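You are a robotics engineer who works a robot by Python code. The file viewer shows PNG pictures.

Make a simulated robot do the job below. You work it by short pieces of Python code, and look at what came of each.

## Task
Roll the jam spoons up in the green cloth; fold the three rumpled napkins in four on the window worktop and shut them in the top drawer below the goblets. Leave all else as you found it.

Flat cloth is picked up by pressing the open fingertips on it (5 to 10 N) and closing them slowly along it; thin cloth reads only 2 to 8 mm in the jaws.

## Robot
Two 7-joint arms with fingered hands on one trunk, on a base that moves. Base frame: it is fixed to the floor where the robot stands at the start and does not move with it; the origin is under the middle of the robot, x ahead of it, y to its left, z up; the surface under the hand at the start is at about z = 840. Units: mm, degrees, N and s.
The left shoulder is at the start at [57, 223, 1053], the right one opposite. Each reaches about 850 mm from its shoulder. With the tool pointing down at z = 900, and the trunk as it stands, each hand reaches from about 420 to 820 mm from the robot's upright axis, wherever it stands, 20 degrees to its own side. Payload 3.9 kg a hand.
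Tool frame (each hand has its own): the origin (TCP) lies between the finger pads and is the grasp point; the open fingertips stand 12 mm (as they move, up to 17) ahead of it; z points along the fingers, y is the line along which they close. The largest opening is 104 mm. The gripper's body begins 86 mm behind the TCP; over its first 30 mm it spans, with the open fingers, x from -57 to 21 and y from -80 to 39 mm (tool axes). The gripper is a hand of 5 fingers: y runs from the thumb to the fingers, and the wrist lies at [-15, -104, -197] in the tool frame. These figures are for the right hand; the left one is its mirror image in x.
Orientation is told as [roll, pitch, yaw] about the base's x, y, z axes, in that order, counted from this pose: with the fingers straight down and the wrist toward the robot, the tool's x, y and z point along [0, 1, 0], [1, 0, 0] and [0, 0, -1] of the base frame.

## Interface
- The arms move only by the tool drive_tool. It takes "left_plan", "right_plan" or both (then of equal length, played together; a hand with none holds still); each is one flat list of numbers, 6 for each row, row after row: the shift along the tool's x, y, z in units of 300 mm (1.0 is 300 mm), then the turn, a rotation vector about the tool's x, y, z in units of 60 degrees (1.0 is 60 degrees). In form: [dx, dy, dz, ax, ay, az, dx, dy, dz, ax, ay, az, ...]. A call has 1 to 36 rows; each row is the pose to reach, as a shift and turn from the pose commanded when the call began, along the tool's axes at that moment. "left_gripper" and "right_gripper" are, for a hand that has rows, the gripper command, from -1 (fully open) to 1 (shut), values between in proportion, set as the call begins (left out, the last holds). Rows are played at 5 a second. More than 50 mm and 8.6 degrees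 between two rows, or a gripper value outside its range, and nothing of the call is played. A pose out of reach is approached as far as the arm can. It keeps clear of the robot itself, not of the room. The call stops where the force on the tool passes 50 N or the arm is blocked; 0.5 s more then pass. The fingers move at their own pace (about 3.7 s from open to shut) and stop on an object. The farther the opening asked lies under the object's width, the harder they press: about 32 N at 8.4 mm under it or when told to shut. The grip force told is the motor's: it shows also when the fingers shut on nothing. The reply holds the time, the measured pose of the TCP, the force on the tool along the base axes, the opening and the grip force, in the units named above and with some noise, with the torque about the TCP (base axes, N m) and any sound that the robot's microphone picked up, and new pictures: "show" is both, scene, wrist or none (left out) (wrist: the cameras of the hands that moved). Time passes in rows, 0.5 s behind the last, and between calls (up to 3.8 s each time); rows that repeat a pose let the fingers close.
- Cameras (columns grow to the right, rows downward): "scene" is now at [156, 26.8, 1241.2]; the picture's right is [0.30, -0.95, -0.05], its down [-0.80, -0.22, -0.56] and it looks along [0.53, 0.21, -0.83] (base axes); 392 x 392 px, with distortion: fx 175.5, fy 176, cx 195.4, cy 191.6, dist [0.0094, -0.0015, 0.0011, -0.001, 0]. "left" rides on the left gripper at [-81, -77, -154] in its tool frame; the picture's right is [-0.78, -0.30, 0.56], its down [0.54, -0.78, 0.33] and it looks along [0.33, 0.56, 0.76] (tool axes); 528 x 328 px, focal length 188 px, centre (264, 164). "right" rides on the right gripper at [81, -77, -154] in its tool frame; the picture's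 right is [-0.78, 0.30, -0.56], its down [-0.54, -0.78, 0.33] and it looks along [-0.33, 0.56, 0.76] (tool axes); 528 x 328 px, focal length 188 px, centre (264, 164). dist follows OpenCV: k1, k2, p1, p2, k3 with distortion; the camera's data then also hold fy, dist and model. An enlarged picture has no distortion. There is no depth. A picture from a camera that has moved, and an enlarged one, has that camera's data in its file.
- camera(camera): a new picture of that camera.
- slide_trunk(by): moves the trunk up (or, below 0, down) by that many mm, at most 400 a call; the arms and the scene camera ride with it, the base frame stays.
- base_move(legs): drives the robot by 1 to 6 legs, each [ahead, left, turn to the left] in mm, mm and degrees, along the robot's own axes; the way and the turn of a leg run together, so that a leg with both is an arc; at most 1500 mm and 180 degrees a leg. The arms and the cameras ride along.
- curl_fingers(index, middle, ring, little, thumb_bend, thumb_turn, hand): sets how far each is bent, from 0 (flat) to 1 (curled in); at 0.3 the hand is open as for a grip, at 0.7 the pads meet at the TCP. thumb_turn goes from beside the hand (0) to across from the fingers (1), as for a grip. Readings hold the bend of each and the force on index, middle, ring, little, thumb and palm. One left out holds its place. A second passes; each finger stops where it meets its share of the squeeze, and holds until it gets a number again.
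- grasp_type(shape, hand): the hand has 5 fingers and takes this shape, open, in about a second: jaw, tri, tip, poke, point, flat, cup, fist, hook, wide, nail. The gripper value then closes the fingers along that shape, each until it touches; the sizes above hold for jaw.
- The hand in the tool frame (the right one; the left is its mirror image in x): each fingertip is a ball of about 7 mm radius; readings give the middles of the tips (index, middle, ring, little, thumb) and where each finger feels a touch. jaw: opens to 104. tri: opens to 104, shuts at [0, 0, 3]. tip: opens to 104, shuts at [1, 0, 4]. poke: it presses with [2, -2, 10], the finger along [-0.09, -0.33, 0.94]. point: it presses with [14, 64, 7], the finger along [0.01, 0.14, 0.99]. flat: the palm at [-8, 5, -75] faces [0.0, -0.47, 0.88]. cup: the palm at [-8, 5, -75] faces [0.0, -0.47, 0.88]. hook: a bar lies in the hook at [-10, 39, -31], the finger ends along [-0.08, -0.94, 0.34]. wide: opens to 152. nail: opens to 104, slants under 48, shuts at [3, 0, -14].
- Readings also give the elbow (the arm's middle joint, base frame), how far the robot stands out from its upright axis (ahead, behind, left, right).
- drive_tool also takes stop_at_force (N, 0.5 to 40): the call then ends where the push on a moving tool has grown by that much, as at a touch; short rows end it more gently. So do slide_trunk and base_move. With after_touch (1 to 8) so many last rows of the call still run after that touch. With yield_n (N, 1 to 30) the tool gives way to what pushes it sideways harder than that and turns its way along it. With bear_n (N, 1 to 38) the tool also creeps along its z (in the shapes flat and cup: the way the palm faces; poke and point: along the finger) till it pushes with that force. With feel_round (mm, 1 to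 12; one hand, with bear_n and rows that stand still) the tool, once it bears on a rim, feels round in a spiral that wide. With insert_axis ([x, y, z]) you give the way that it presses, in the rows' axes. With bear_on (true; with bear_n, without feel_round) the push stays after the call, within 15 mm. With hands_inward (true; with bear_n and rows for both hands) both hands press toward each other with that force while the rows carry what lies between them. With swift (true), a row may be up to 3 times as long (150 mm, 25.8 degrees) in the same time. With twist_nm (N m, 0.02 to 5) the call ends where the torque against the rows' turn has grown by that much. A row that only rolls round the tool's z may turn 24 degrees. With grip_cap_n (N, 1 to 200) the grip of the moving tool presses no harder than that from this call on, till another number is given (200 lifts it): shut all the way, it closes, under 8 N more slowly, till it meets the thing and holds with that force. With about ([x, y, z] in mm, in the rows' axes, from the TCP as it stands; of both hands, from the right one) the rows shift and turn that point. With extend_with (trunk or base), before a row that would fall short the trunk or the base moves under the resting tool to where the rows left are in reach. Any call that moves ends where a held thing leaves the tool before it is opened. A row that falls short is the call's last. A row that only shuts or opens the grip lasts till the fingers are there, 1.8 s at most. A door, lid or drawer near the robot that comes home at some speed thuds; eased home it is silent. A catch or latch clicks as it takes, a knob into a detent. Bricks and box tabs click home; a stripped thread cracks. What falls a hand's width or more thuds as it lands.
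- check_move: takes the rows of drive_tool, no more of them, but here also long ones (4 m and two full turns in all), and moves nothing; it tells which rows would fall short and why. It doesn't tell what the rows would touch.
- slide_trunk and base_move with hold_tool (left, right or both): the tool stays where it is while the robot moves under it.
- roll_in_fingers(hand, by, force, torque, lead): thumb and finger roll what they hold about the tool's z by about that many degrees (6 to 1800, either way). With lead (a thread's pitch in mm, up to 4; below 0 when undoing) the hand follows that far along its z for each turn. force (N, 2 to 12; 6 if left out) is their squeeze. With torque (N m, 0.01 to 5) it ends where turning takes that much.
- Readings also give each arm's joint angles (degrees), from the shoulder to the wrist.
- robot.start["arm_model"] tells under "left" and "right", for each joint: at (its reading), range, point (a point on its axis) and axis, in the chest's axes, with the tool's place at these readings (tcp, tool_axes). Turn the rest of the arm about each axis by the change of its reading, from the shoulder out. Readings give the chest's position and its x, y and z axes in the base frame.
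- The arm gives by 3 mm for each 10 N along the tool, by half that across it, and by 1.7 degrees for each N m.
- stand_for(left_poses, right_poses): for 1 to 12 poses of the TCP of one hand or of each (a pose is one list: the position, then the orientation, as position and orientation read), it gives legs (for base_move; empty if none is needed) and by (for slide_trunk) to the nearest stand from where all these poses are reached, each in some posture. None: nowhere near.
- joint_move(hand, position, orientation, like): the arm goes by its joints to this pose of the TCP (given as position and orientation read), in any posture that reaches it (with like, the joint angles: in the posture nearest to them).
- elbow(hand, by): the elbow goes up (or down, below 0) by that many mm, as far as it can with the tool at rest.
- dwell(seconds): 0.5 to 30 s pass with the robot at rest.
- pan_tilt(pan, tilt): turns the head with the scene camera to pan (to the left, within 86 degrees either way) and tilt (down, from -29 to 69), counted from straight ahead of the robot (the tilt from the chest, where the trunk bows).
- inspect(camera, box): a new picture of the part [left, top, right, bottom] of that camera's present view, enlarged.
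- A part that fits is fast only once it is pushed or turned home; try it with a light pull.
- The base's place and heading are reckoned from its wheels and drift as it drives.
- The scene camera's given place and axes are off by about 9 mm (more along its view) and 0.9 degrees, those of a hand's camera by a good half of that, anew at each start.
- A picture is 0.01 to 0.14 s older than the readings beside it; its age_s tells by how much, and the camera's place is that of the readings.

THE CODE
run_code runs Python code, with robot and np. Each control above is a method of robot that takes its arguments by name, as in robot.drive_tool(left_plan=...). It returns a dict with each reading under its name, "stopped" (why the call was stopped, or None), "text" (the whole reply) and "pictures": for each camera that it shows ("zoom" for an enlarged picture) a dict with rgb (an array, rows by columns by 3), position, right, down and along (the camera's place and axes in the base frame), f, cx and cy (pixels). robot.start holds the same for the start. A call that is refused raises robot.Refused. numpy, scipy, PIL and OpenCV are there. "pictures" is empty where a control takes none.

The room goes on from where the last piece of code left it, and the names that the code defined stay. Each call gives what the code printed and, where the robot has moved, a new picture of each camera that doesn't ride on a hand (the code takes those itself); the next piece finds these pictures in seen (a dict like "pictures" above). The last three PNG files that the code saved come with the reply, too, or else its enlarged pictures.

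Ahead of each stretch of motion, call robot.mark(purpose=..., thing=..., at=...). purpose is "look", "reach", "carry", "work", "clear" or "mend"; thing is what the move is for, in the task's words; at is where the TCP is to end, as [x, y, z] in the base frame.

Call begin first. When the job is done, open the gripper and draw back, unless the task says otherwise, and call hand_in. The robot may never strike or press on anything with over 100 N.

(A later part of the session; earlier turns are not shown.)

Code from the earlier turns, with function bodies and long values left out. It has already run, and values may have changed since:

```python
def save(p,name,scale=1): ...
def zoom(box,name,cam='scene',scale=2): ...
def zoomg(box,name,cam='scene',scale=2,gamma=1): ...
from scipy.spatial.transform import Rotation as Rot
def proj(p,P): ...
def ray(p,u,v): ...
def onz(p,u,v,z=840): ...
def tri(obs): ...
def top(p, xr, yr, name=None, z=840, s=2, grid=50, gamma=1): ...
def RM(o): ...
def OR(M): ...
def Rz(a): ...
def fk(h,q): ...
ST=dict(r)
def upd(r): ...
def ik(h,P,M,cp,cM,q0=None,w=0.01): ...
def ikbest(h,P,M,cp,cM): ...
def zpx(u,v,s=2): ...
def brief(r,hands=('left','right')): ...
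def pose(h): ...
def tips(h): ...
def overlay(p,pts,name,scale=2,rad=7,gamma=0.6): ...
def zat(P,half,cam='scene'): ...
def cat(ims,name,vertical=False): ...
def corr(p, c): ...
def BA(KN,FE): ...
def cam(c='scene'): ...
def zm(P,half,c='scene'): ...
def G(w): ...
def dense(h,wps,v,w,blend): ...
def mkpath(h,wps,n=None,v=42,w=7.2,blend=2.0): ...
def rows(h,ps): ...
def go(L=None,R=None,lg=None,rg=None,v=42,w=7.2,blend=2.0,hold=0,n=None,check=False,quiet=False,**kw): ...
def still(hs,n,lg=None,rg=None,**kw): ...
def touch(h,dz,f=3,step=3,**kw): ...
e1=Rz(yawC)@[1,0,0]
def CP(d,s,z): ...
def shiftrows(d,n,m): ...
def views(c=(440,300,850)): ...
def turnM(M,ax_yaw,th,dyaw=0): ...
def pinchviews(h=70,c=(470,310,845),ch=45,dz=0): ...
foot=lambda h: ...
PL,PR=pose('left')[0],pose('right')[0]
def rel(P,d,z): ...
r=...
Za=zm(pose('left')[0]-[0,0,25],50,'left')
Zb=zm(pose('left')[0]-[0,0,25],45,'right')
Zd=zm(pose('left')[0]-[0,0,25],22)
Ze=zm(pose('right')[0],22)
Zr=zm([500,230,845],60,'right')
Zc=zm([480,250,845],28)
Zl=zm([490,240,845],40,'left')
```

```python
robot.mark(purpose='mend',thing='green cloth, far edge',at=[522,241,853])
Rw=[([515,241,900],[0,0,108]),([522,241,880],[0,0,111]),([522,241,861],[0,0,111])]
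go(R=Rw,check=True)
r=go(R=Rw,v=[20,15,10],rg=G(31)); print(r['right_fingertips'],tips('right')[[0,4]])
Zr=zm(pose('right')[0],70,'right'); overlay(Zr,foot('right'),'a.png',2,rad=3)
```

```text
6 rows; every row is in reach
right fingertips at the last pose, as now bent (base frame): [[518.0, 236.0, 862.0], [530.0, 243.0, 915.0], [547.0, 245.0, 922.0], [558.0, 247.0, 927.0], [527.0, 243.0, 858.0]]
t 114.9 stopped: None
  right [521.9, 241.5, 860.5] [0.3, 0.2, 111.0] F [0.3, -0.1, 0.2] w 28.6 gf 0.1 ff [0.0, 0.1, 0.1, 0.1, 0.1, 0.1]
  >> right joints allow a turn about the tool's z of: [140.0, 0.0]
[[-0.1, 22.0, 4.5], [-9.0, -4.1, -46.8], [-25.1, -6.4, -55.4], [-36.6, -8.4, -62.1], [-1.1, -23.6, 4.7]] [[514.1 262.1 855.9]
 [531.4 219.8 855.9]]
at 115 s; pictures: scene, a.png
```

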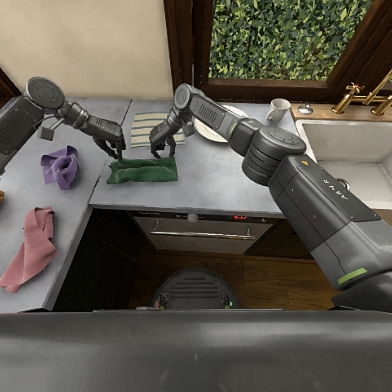

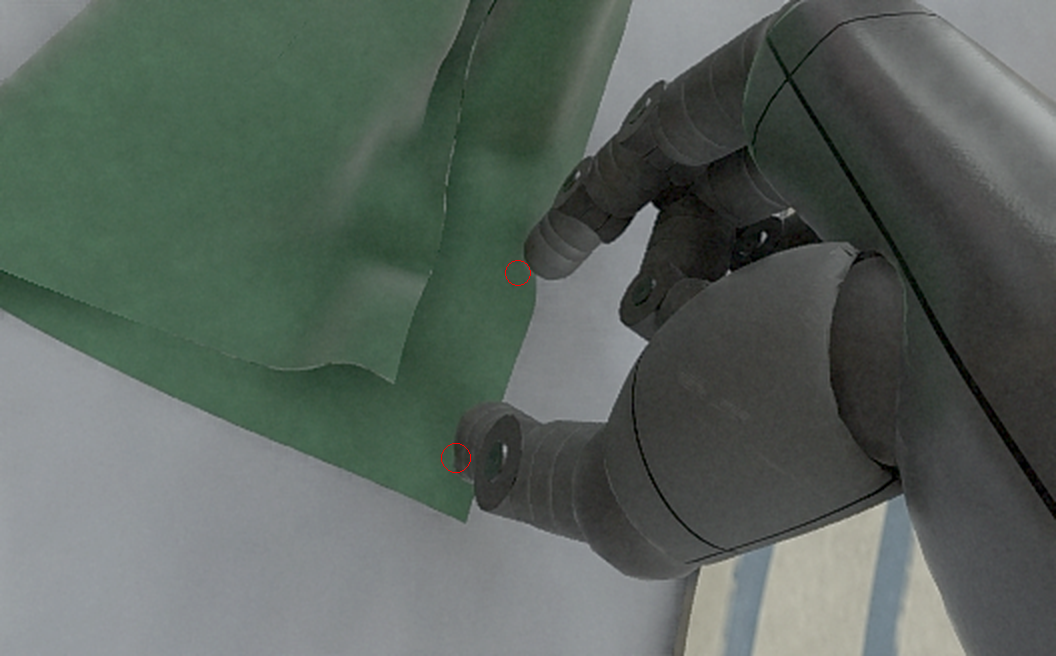

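```python
r=go(R=[([518.5,239.5,853.5],None)],v=5,blend=1,hold=2,bear_n=5)
r=robot.drive_tool(right_plan=shiftrows([0,9,0],5,8),right_gripper=1,bear_n=5,grip_cap_n=12); brief(r,['right']); print(r['right_fingertips'])
Zr=zm(pose('right')[0],60,'right'); overlay(Zr,[],'c.png',2)
if r['right_finger_force']>6 and r['right_fingertips'][0][1]-r['right_fingertips'][4][1]>7:
    robot.mark(purpose='work',thing='green cloth, wind the far edge round the spoons',at=[385,240,860])
    r=go(R=[([510,248,872],[0,0,106]),([478,246,902],[0,0,98]),([460,244,914],[0,0,96])],v=12)
    Zl,Zr,Zc=pinchviews(100,dz=25)
```

```text
t 116.5 stopped: None
  right [518.2, 239.7, 852.0] [0.3, -0.1, 110.9] F [0.5, 0.5, 5.2] w 32.4 gf 0.0 ff [3.2, 0.1, 0.0, 0.1, 0.0, 0.1]
  >> left_mean force: [-0.34, 0.09, 0.12]
  >> right_mean force: [1.21, 0.35, 7.27]
  >> right_touch: [[3.4, 24.2, 12.1], -, -, -, -]
  >> right joints allow a turn about the tool's z of: [140.0, 0.0]
t 118.6 stopped: None
  right [514.9, 247.9, 852.6] [0.3, 0.2, 111.0] F [0.5, -0.9, 4.6] w 0.0 gf 11.8 ff [0.1, 0.0, 0.0, 0.0, 0.0, 0.1]
  >> left_mean force: [-0.36, 0.18, 0.25]
  >> right_mean force: [0.19, -0.87, 5.35]
  >> right joints allow a turn about the tool's z of: [140.0, 0.0]
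[[2.6, 2.5, 2.9], [-9.0, -3.6, -50.2], [-24.7, -7.1, -59.9], [-36.4, -8.6, -65.0], [0.6, -9.5, 3.3]]
t 121.0 stopped: None
  right [459.7, 243.1, 912.4] [-0.2, 0.0, 96.1] F [0.3, 0.0, -0.2] w 0.0 gf 11.9 ff [0.0, 0.0, 0.1, 0.0, 0.1, 0.0]
  >> right joints allow a turn about the tool's z of: [140.0, -50.0]
at 121 s; pictures: scene, c.png, a.png, b.png
```

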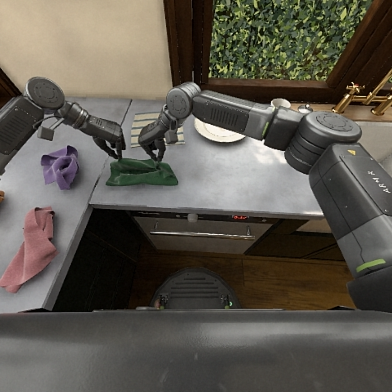

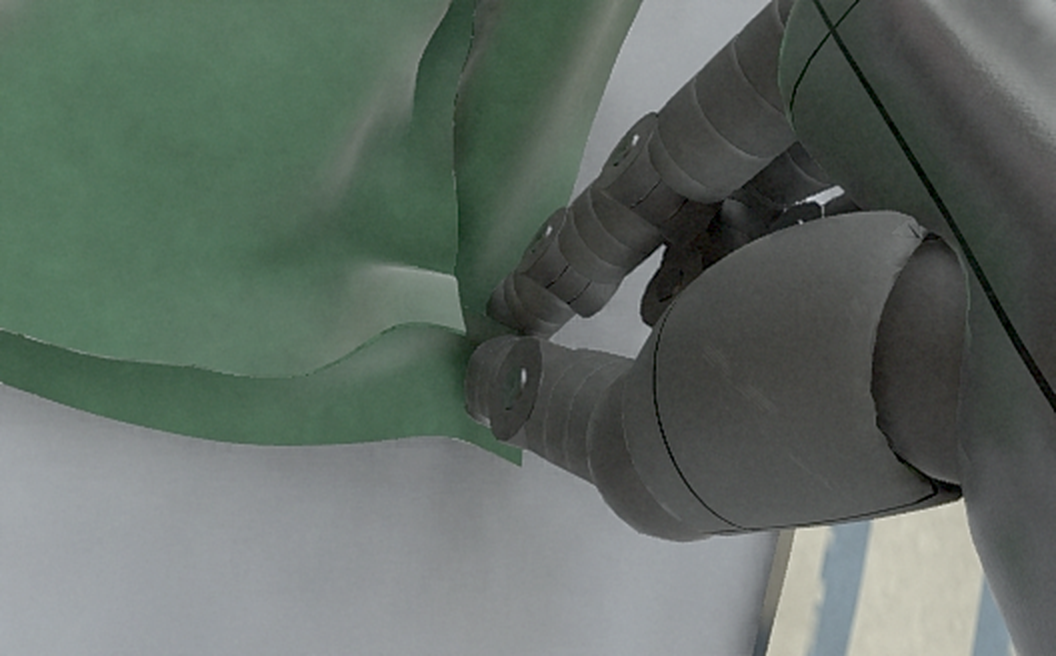

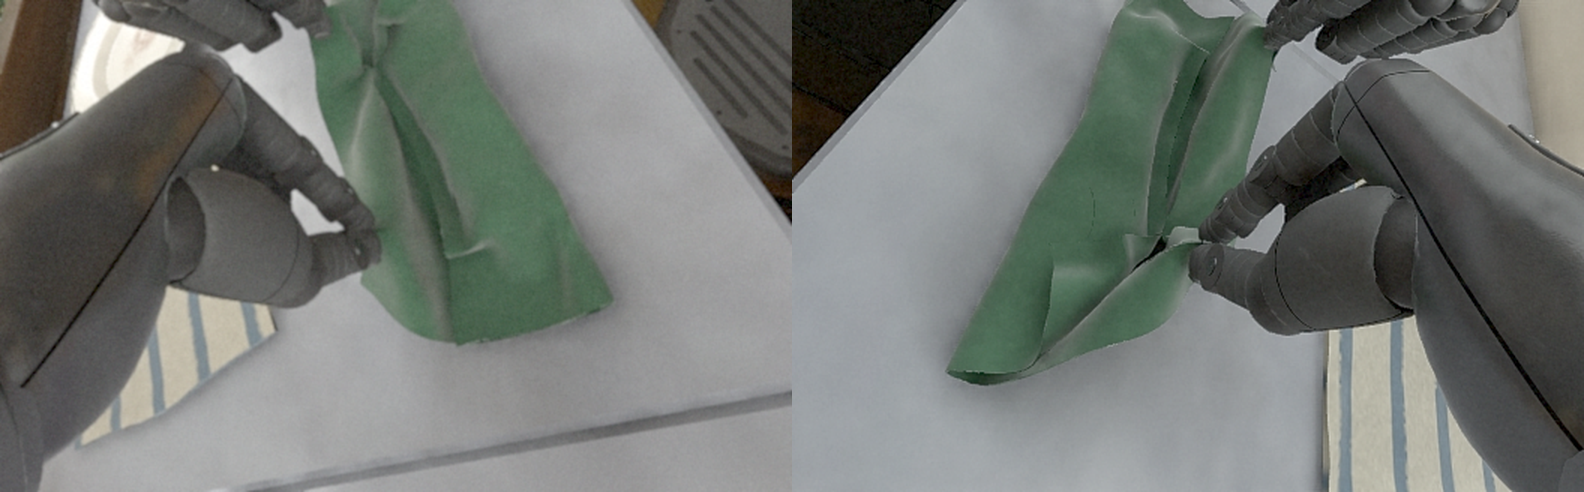

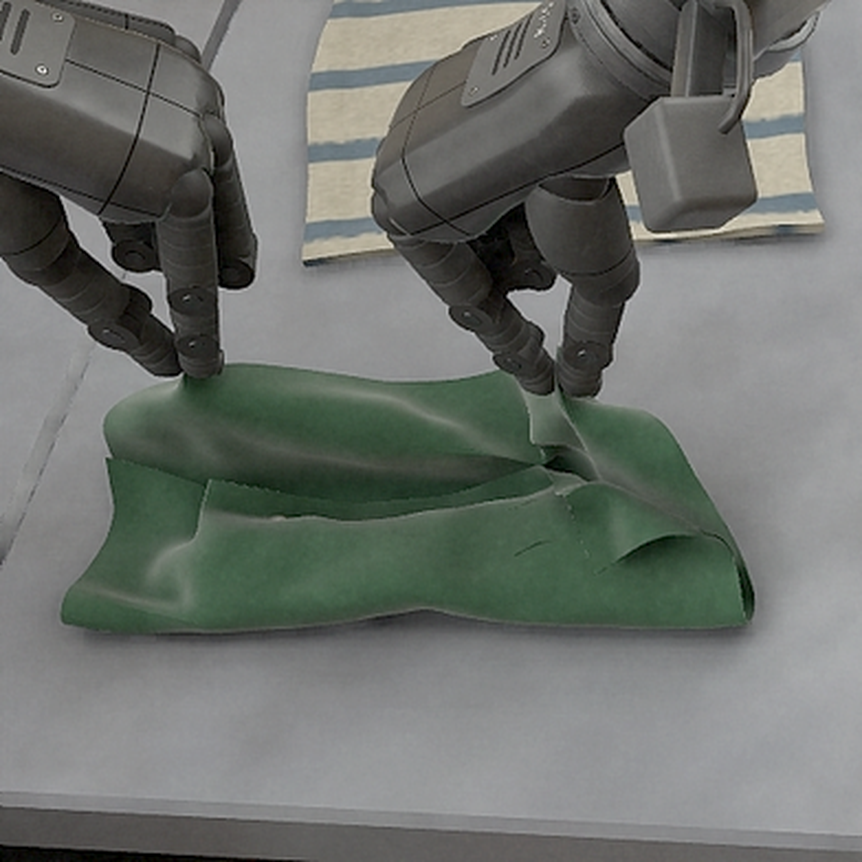

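```python
top(Zc,(330,540),(140,480),'c.png',z=850,s=3,grid=20,gamma=.6)
Zr=zm([430,300,850],120,'right'); top(Zr,(330,540),(140,480),'a.png',z=850,s=3,grid=20,gamma=.6)
Zl=zm([420,320,850],120,'left'); top(Zl,(330,540),(140,480),'b.png',z=850,s=3,grid=20,gamma=.6)
print(Zl['position'],Zr['position'])
```

```text
[ 335.2  423.8 1068.2] [ 385.8  159.  1063.6]
at 121 s; pictures: c.png, a.png, b.png
```

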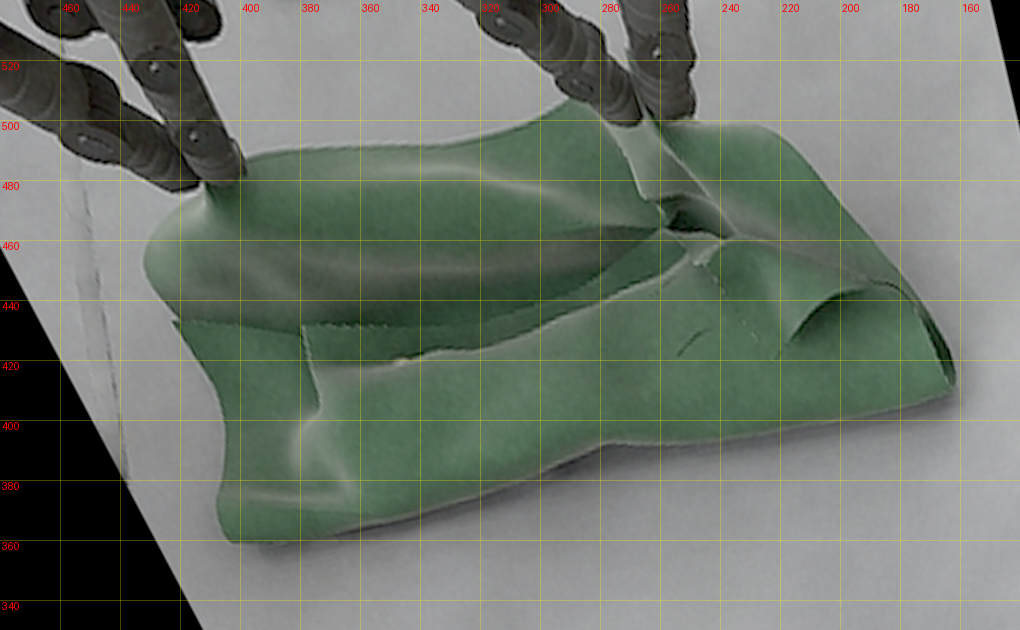

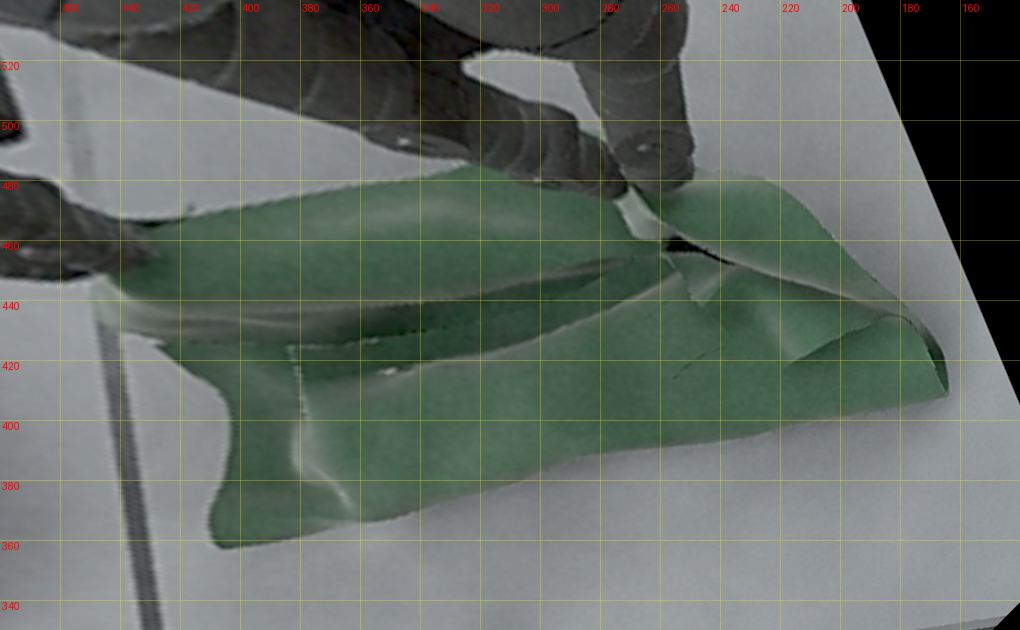

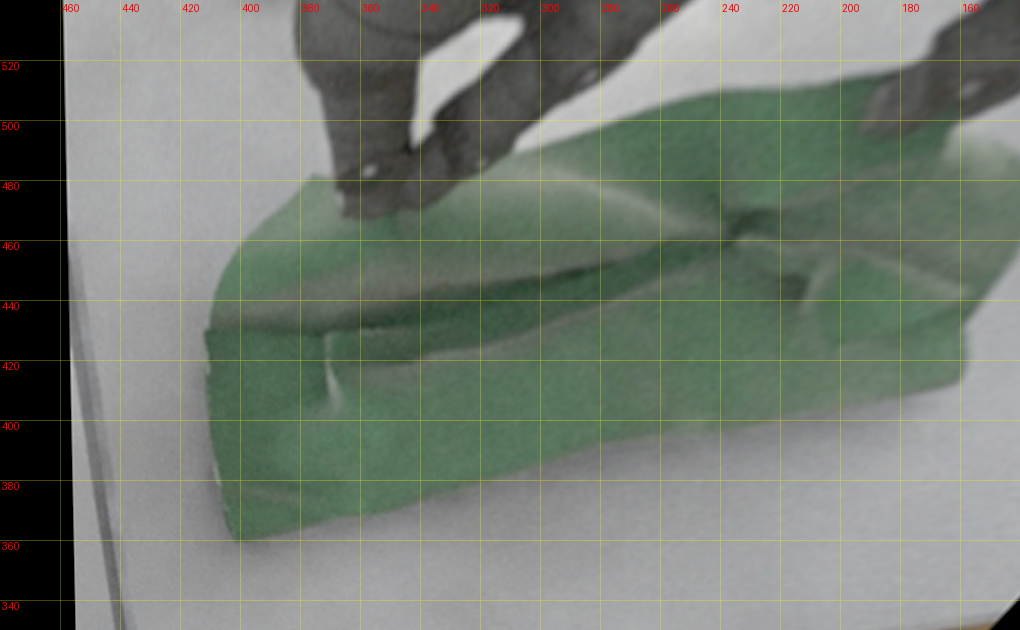

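```python
Lw=[([415,364,921],None),([385,359,908],None),([360,355,884],None),([351,354,864],None)]
Rw=[([442,238,921],None),([412,231,908],None),([388,226,884],None),([379,224,864],None)]
r=go(L=Lw,R=Rw,v=12,stop_at_force=6)
Zl,Zr,Zc=pinchviews(110,c=(410,300,845),dz=5)
```

```text
t 126.3 stopped: None
  left [350.8, 354.0, 863.8] [0.0, -0.1, -73.9] F [-0.2, 0.1, 0.3] w 0.0 gf 20.1 ff [0.0, 0.0, 0.1, 0.0, 0.0, 0.1]
  right [378.3, 224.3, 864.5] [-0.1, 0.0, 96.1] F [-0.1, -0.2, 1.3] w 0.0 gf 11.9 ff [0.1, 0.0, 0.0, 0.0, 0.1, 0.0]
  >> left joints allow a turn about the tool's z of: [140.0, -190.0]
  >> right joints allow a turn about the tool's z of: [150.0, -100.0]
at 126 s; pictures: scene, a.png, b.png
```

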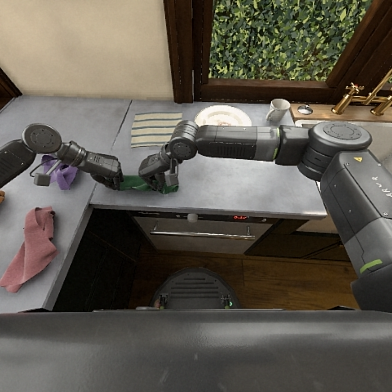

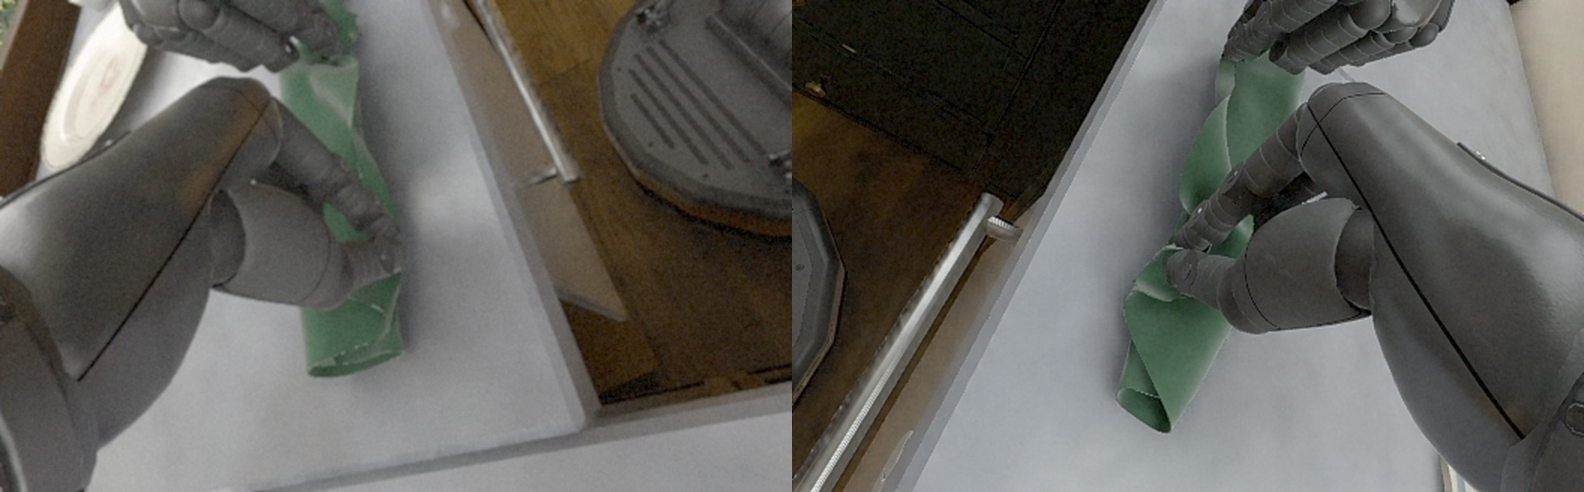

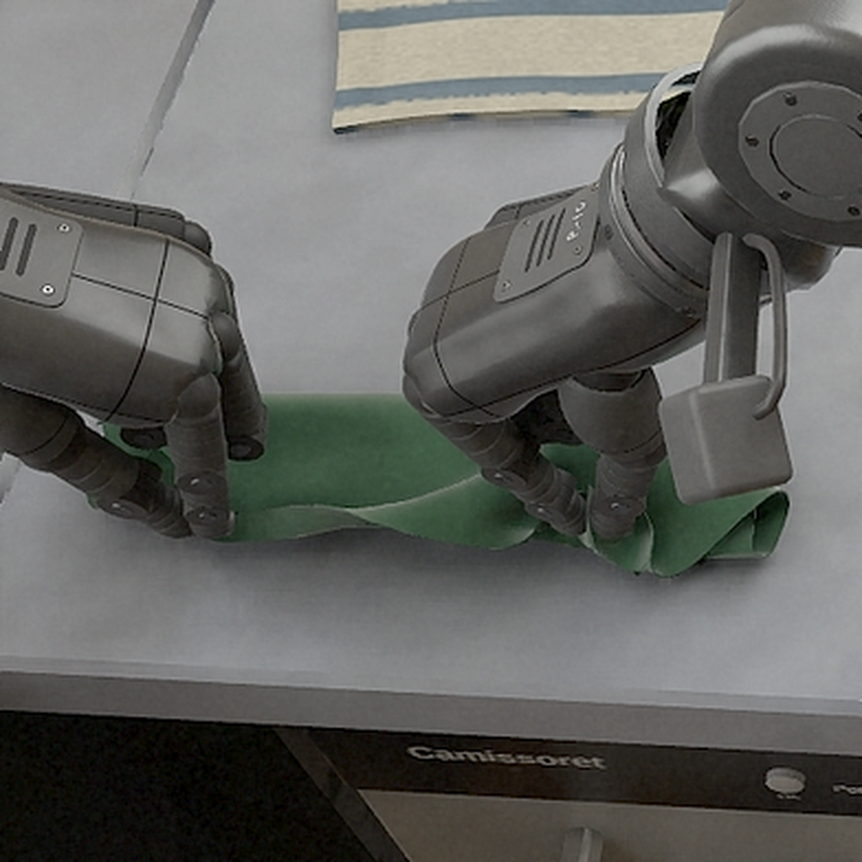

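```python
r=go(L=[([343,354,862],None),([341,354,857],None)],R=[([371,223,863],None),([369,223,858],None)],v=5,blend=1,stop_at_force=4)
robot.mark(purpose='clear',thing='green cloth',at=[400,60,960])
PL,PR=pose('left')[0],pose('right')[0]
r=go(L=[(PL+[-3,8,4],None)],R=[(PR+[-3,-8,4],None)],v=3,blend=1,lg=G(28),rg=G(28),quiet=True)
r=go(L=[(PL+[-10,12,45],None),([420,430,930],[0,0,-45])],R=[(PR+[-10,-12,45],None),([450,40,930],[0,0,50])],v=[20,40])
Zl,Zr,Zc=views((390,290,850)); top(Zc,(300,500),(140,480),'c.png',z=850,s=3,grid=20,gamma=.6)
```

```text
t 127.7 stopped: None
  left [341.3, 354.0, 857.0] [0.1, -0.1, -73.9] F [-0.1, 0.2, 0.8] w 0.0 gf 19.6 ff [0.1, 0.0, 0.0, 0.1, 0.1, 0.0]
  right [369.2, 223.1, 858.0] [-0.2, 0.0, 96.1] F [0.2, -0.1, 2.2] w 0.0 gf 11.8 ff [0.1, 0.1, 0.0, 0.0, 0.0, 0.0]
  >> left joints allow a turn about the tool's z of: [140.0, -190.0]
  >> right joints allow a turn about the tool's z of: [150.0, -100.0]
t 130.4 stopped: stopped in row 4 (left hand): the held thing left the tool; the commanded pose is now the measured one
  left [334.9, 365.6, 889.3] [0.1, -0.2, -73.4] F [-0.3, -0.1, 0.4] w 24.6 gf 0.1 ff [0.0, 0.1, 0.0, 0.1, 0.0, 0.0]
  right [364.4, 202.8, 899.3] [-0.1, 0.0, 93.8] F [0.1, -0.1, 0.0] w 27.8 gf 0.0 ff [0.0, 0.0, 0.1, 0.0, 0.0, 0.1]
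  >> left joints allow a turn about the tool's z of: [140.0, -190.0]
  >> right joints allow a turn about the tool's z of: [170.0, -140.0]
  >> stopped in row 4 (left hand): the held thing left the tool; the commanded pose is now the measured one
at 130 s; pictures: scene, a.png, b.png, c.png
```

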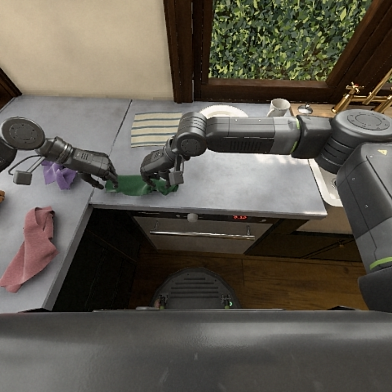

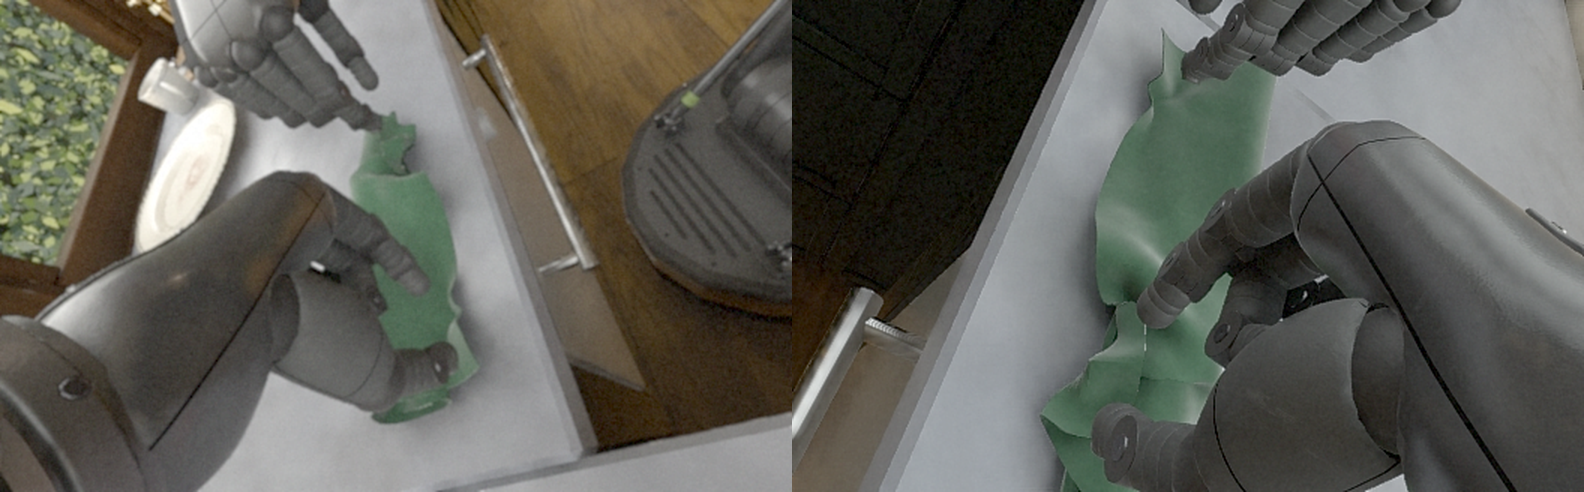

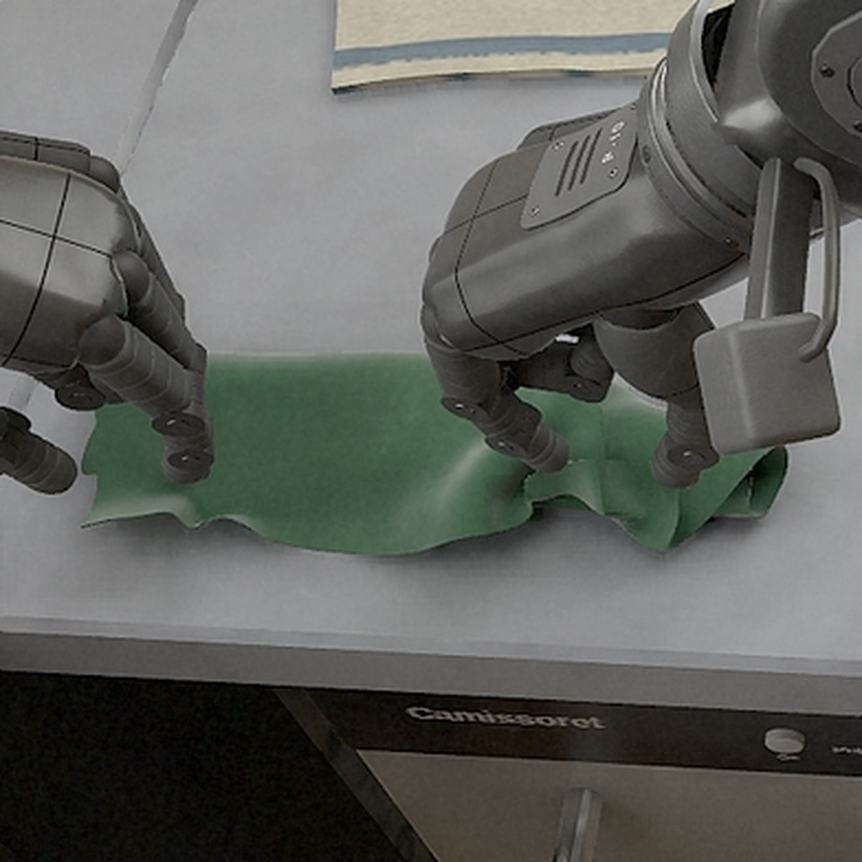

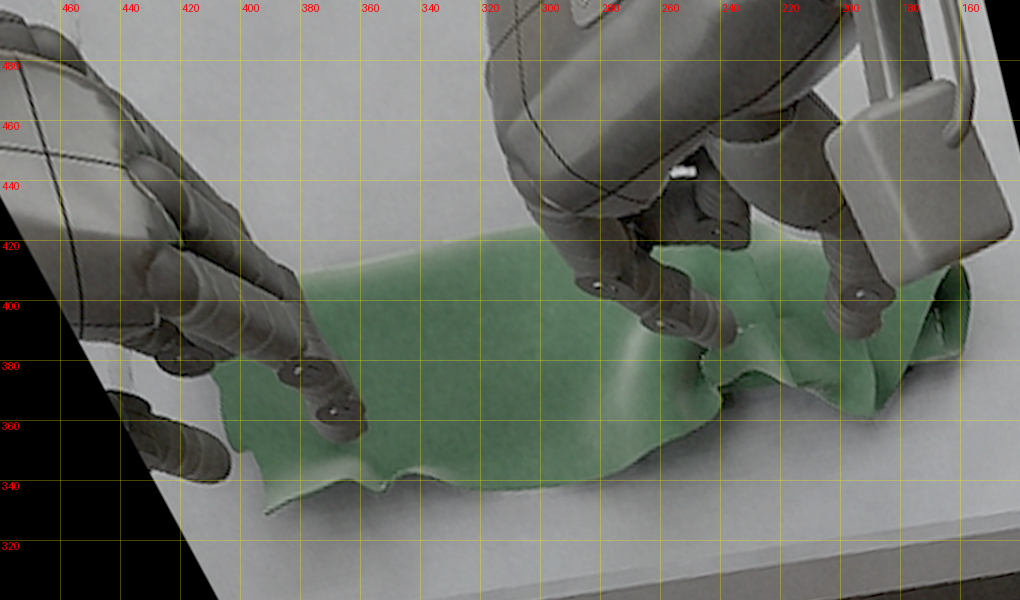

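```python
r=go(L=[([345,385,915],None),([440,440,930],[0,0,-40])],R=[([372,185,920],None),([470,40,930],[0,0,45])],v=[25,40])
Zl,Zr,Zc=views((380,290,850)); top(Zc,(300,500),(140,480),'c.png',z=850,s=3,grid=20,gamma=.6)
```

```text
t 132.9 stopped: None
  left [440.3, 440.2, 930.1] [0.0, 0.2, -40.0] F [-0.4, 0.1, 0.1] w 25.4 gf 0.0 ff [0.0, 0.0, 0.1, 0.0, 0.0, 0.1]
  right [470.4, 40.0, 930.2] [0.0, 0.1, 45.1] F [0.2, -0.1, 0.0] w 27.8 gf 0.0 ff [0.0, 0.0, 0.1, 0.0, 0.1, 0.0]
  >> left joints allow a turn about the tool's z of: [130.0, -200.0]
  >> right joints allow a turn about the tool's z of: [130.0, -200.0]
at 133 s; pictures: scene, a.png, b.png, c.png
```

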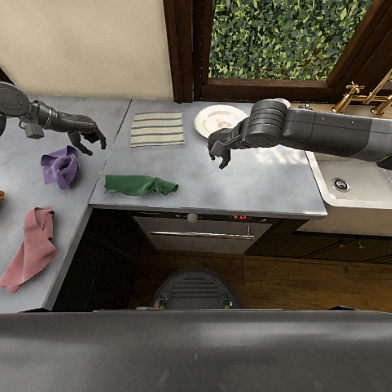

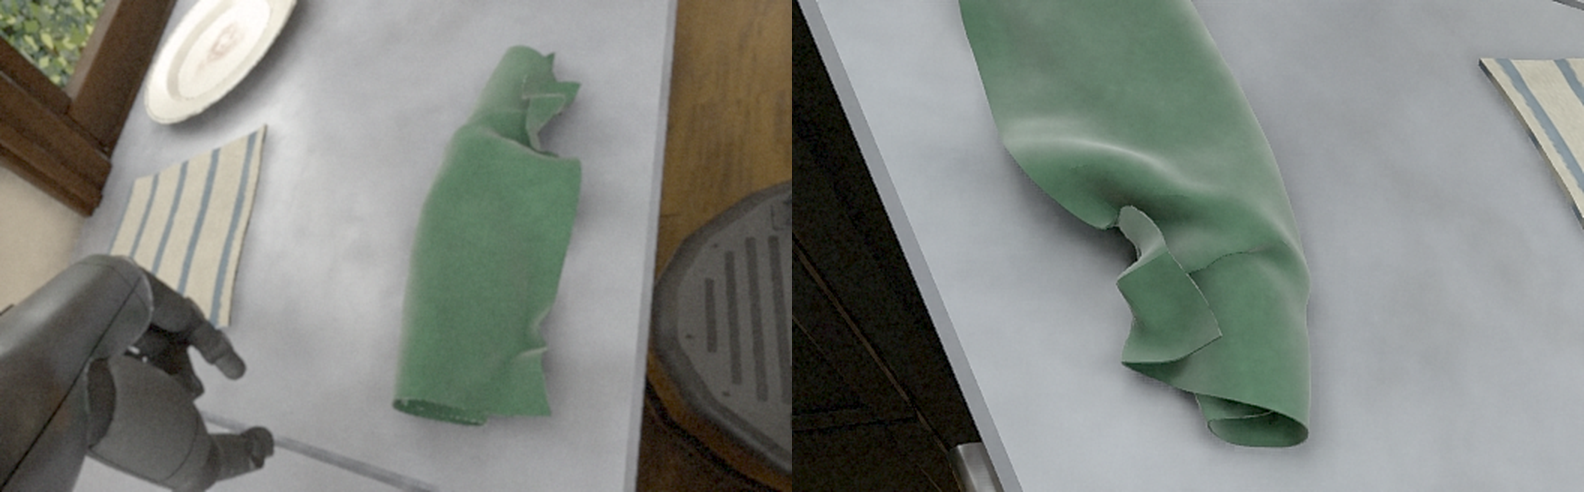

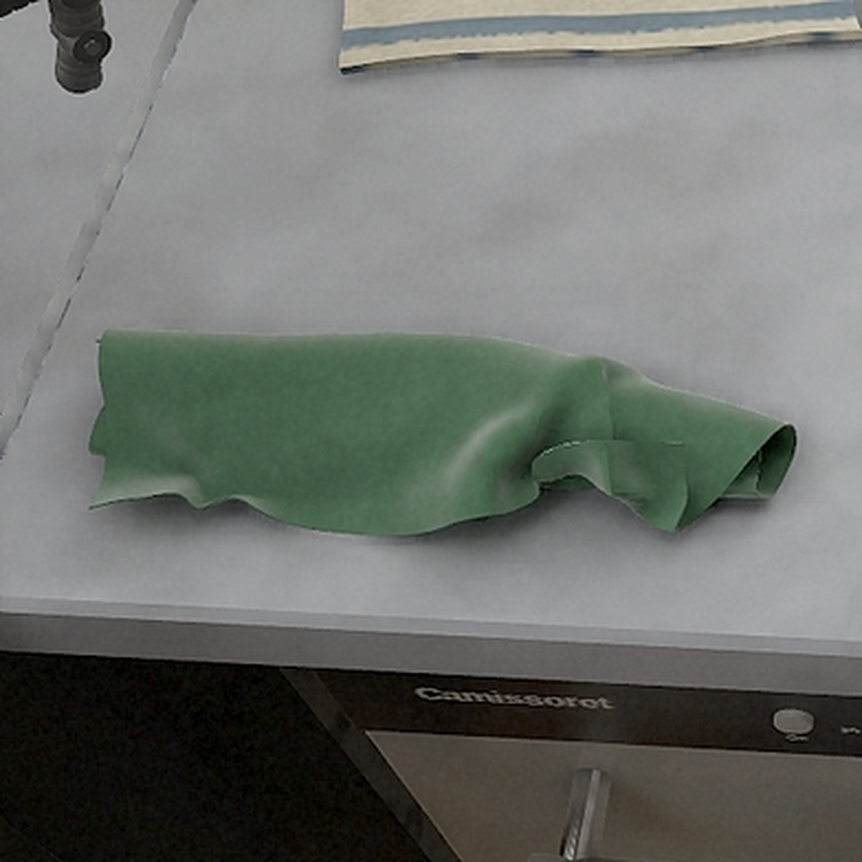

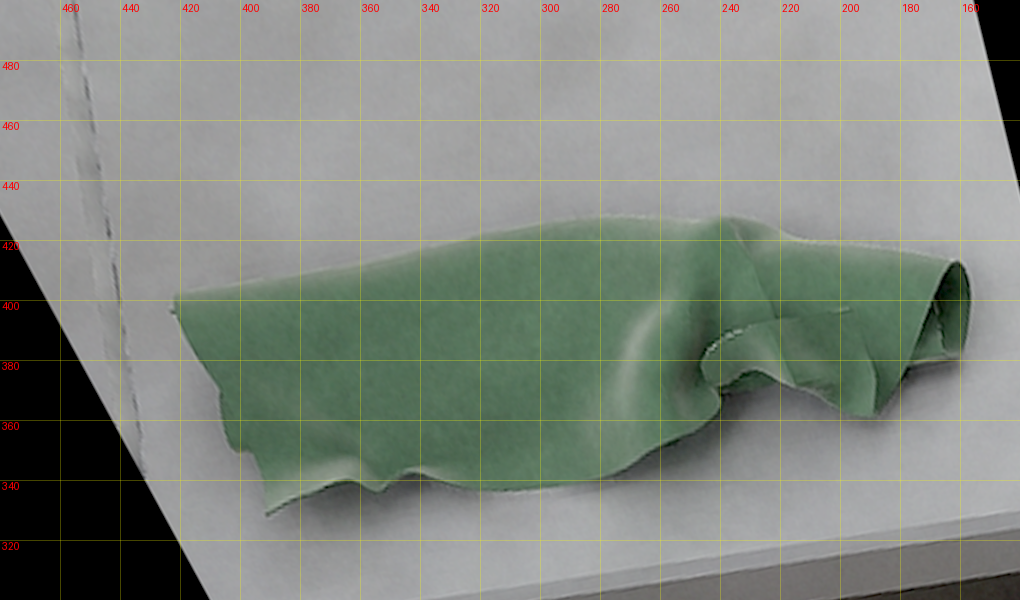

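```python
Za=zm([378,405,850],32,'left'); overlay(Za,[],'a.png',2,gamma=.5)
Zb=zm([392,190,850],35,'right'); overlay(Zb,[],'b.png',2,gamma=.5)
Zd=zm([385,200,850],18); overlay(Zd,[],'c.png',2,gamma=.5)
print(Za['position'],Zb['position'])
```

```text
[ 322.6  429.1 1083.9] [ 359.1   44.3 1082. ]
at 133 s; pictures: a.png, b.png, c.png
```

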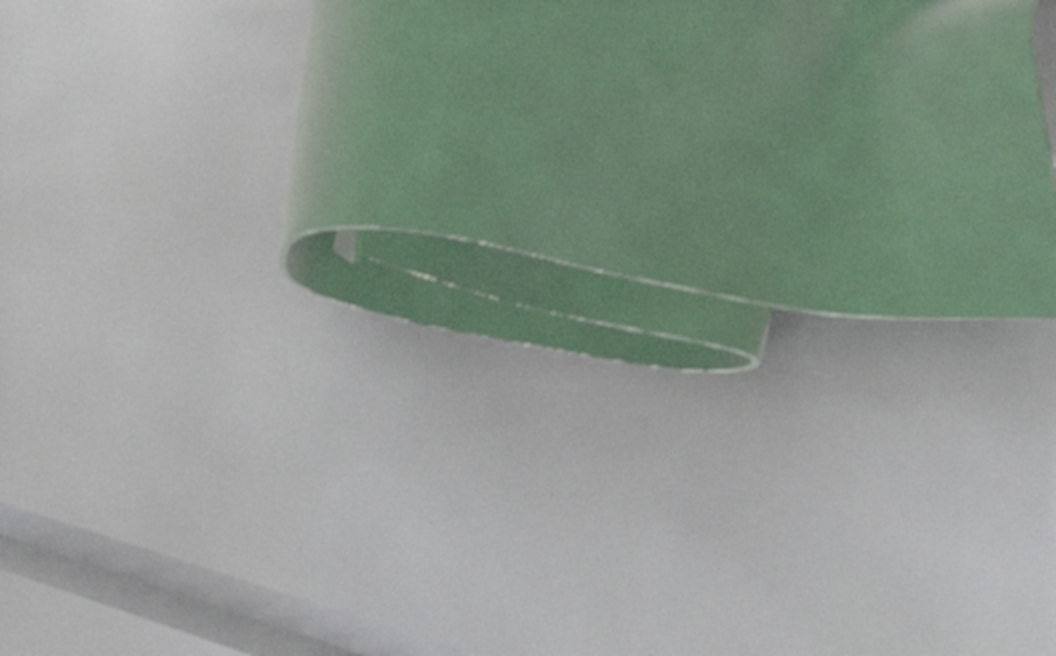

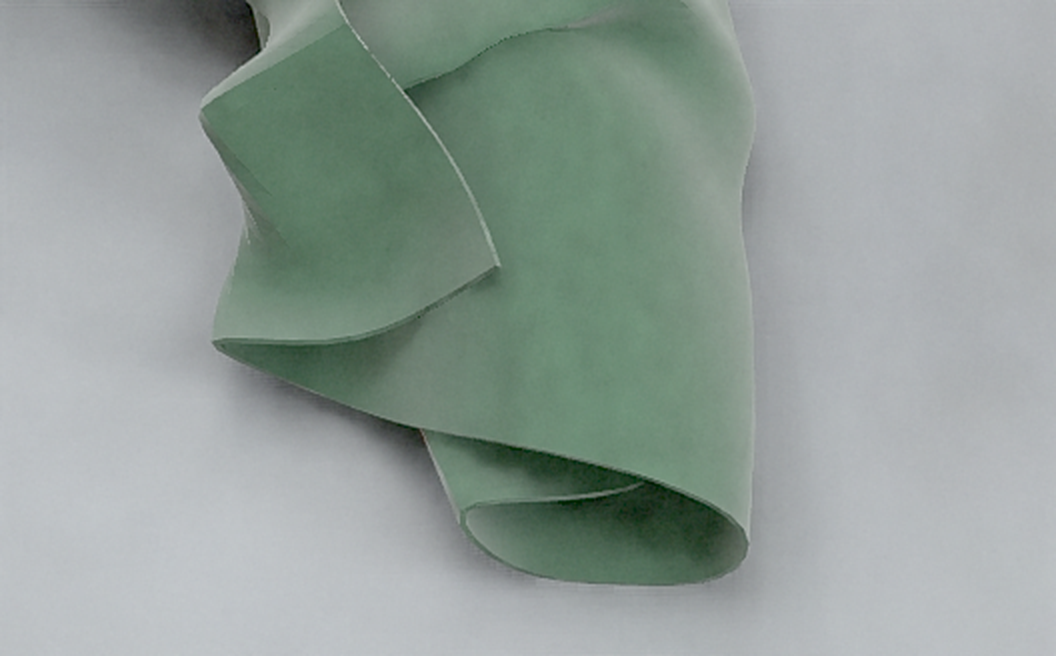

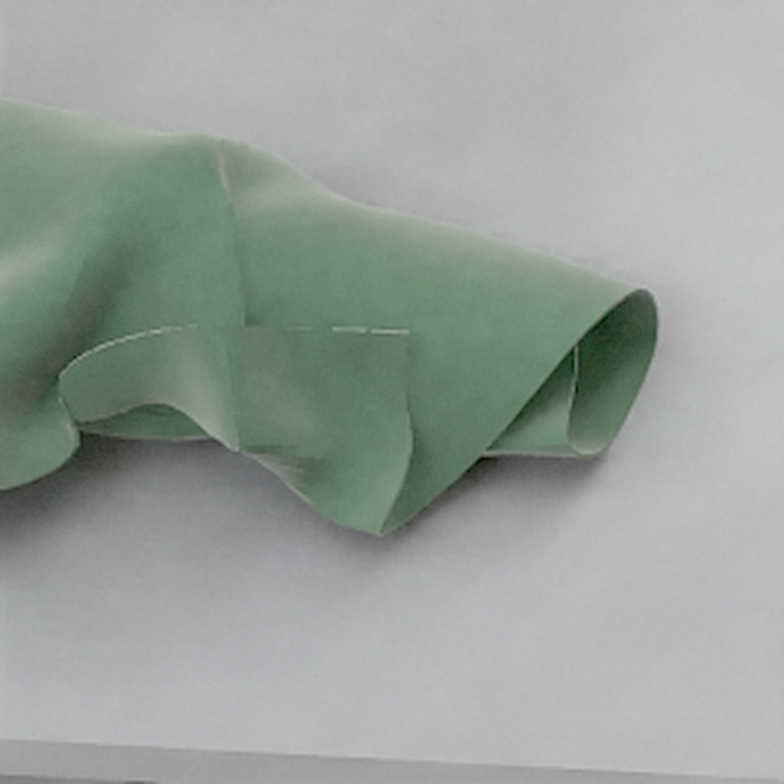

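```python
robot.mark(purpose='reach',thing='roll of spoons in the green cloth',at=[320,285,850])
r=robot.grasp_type(shape='flat',hand='left'); brief(r,['left']); print(r['left_fingertips'])
Mf=RM([0,-24,10]); ft=np.array(r['left_fingertips'])
print(ft@Mf.T, Mf@[8,5,-75], Mf@[15,-104,-197], Mf@[-81,-77,-154])
Zl=zm(pose('left')[0]+[50,-50,40],150,'left'); overlay(Zl,tips('left'),'a.png',2)
Zc=zm(pose('left')[0]+[20,0,60],45); overlay(Zc,tips('left'),'b.png',2)
```

```text
t 133.8 stopped: None
  left [440.3, 440.1, 929.9] [0.1, 0.2, -40.0] F [-0.3, -0.1, 0.1] w 96.1 gf 0.0 ff [0.0, 0.1, 0.1, 0.0, 0.0, 0.1]
[[-9.8, 94.4, -22.3], [12.5, 102.5, -16.4], [32.9, 92.8, -18.8], [56.1, 65.4, -25.6], [-43.6, 54.8, -47.1]]
[[ 77.7   3.7  58.8]
 [ 83.5  27.4  56.7]
 [ 70.2  45.8  54.9]
 [ 38.8  63.8  50. ]
 [ 38.  -37.6  65.3]] [-26.9   3.4  70.5] [-175.1  -15.6  137.7] [-116.9 -102.9  109.4]
at 134 s; pictures: scene, a.png, b.png
```

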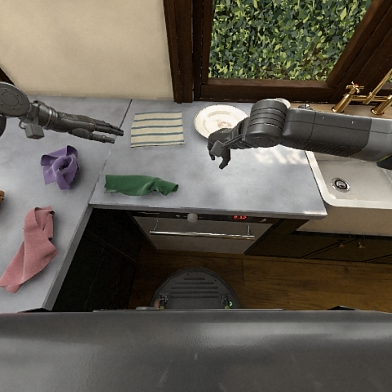

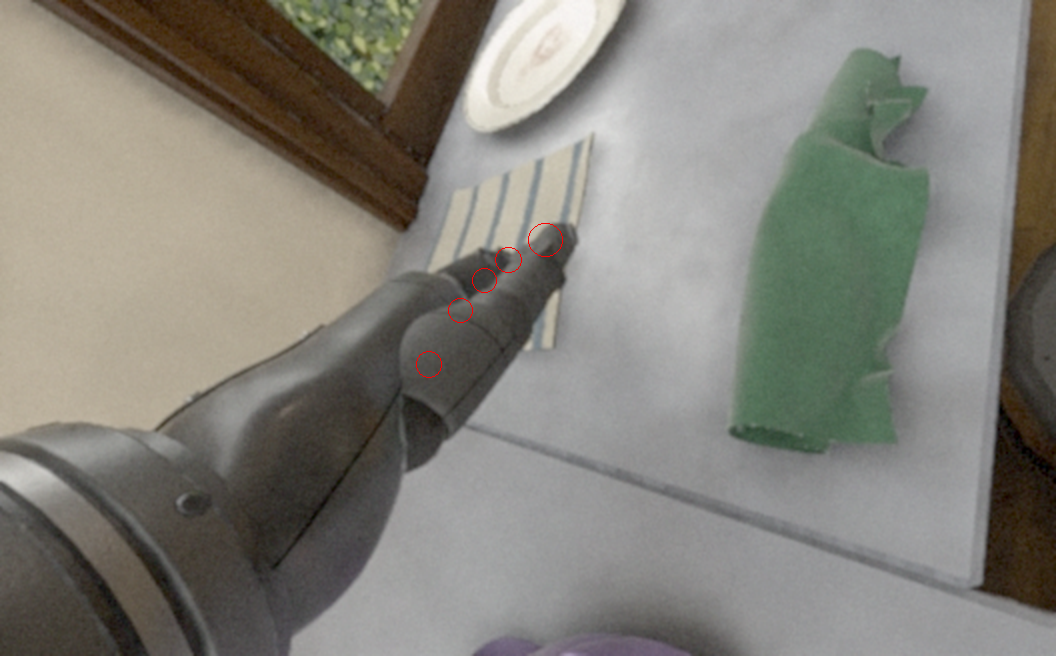

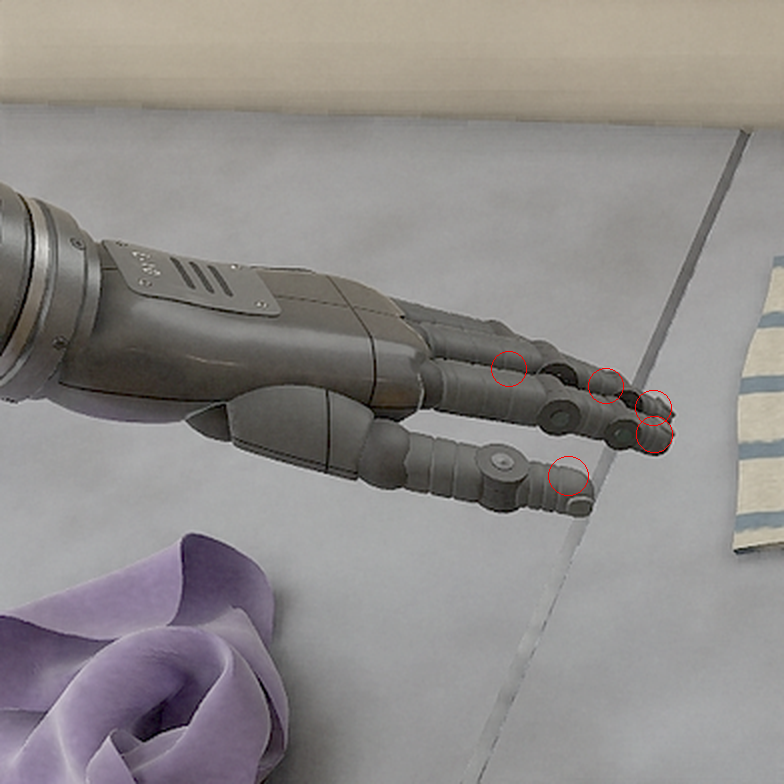

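```python
Mf=Rz(10)@Rot.from_euler('x',5,degrees=True).as_matrix()@RM([0,-30,0]); print(ft@Mf.T,OR(Mf))
cp=np.array(ST['chest position']); cM=np.array(ST['chest axes']).T
for P in ([352,287,805],[520,315,805]): print(ikbest('left',P,Mf,cp,cM))
Lw=[([370,320,860],Mf),([352,290,840],Mf),([352,290,822],Mf)]
go(L=Lw+[([352,290,800],Mf),([530,320,800],Mf)],check=True)
r=go(L=Lw,v=[35,25,12]); print(r['left_elbow'],tips('left'))
Zl,Zr,Zc=views((400,290,850))
```

```text
[[ 72.2  -3.1  65.4]
 [ 78.2  20.6  66.3]
 [ 65.1  39.2  65.3]
 [ 34.3  57.9  59.6]
 [ 32.1 -44.5  64.1]] [  5.8 -29.9   7.1]
(array([ 19.7,  54.1, -64.5, 130.2, -30.5, -68.4,  80.1]), np.float64(0.021338839263313578), array([-11.5, 502. , 963.6]), np.float64(13.814223118684168))
(array([ 35.1,  38.7, -56.1, 101.4, -13.6, -52.9,  66.5]), np.float64(0.009199847674112763), array([ 83.3, 457.8, 939.9]), np.float64(42.621745951223915))
17 rows; every row is in reach
left fingertips at the last pose, as now bent (base frame): [[602.0, 317.0, 866.0], [609.0, 339.0, 867.0], [595.0, 359.0, 866.0], [564.0, 378.0, 861.0], [562.0, 275.0, 865.0]]
t 137.6 stopped: None
  left [352.6, 289.9, 822.6] [5.7, -29.8, 7.2] F [-0.4, -0.2, 0.0] w 96.1 gf 0.0 ff [0.0, 0.1, 0.0, 0.0, 0.0, 0.1]
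  >> left joints allow a turn about the tool's z of: [300.0, -110.0]
[-40.0, 484.0, 944.0] [[426.1 284.4 890.7]
 [431.8 308.4 893.5]
 [420.1 329.  894.9]
 [391.3 346.4 895.9]
 [385.4 249.8 887.4]]
at 138 s; pictures: scene, a.png, b.png
```

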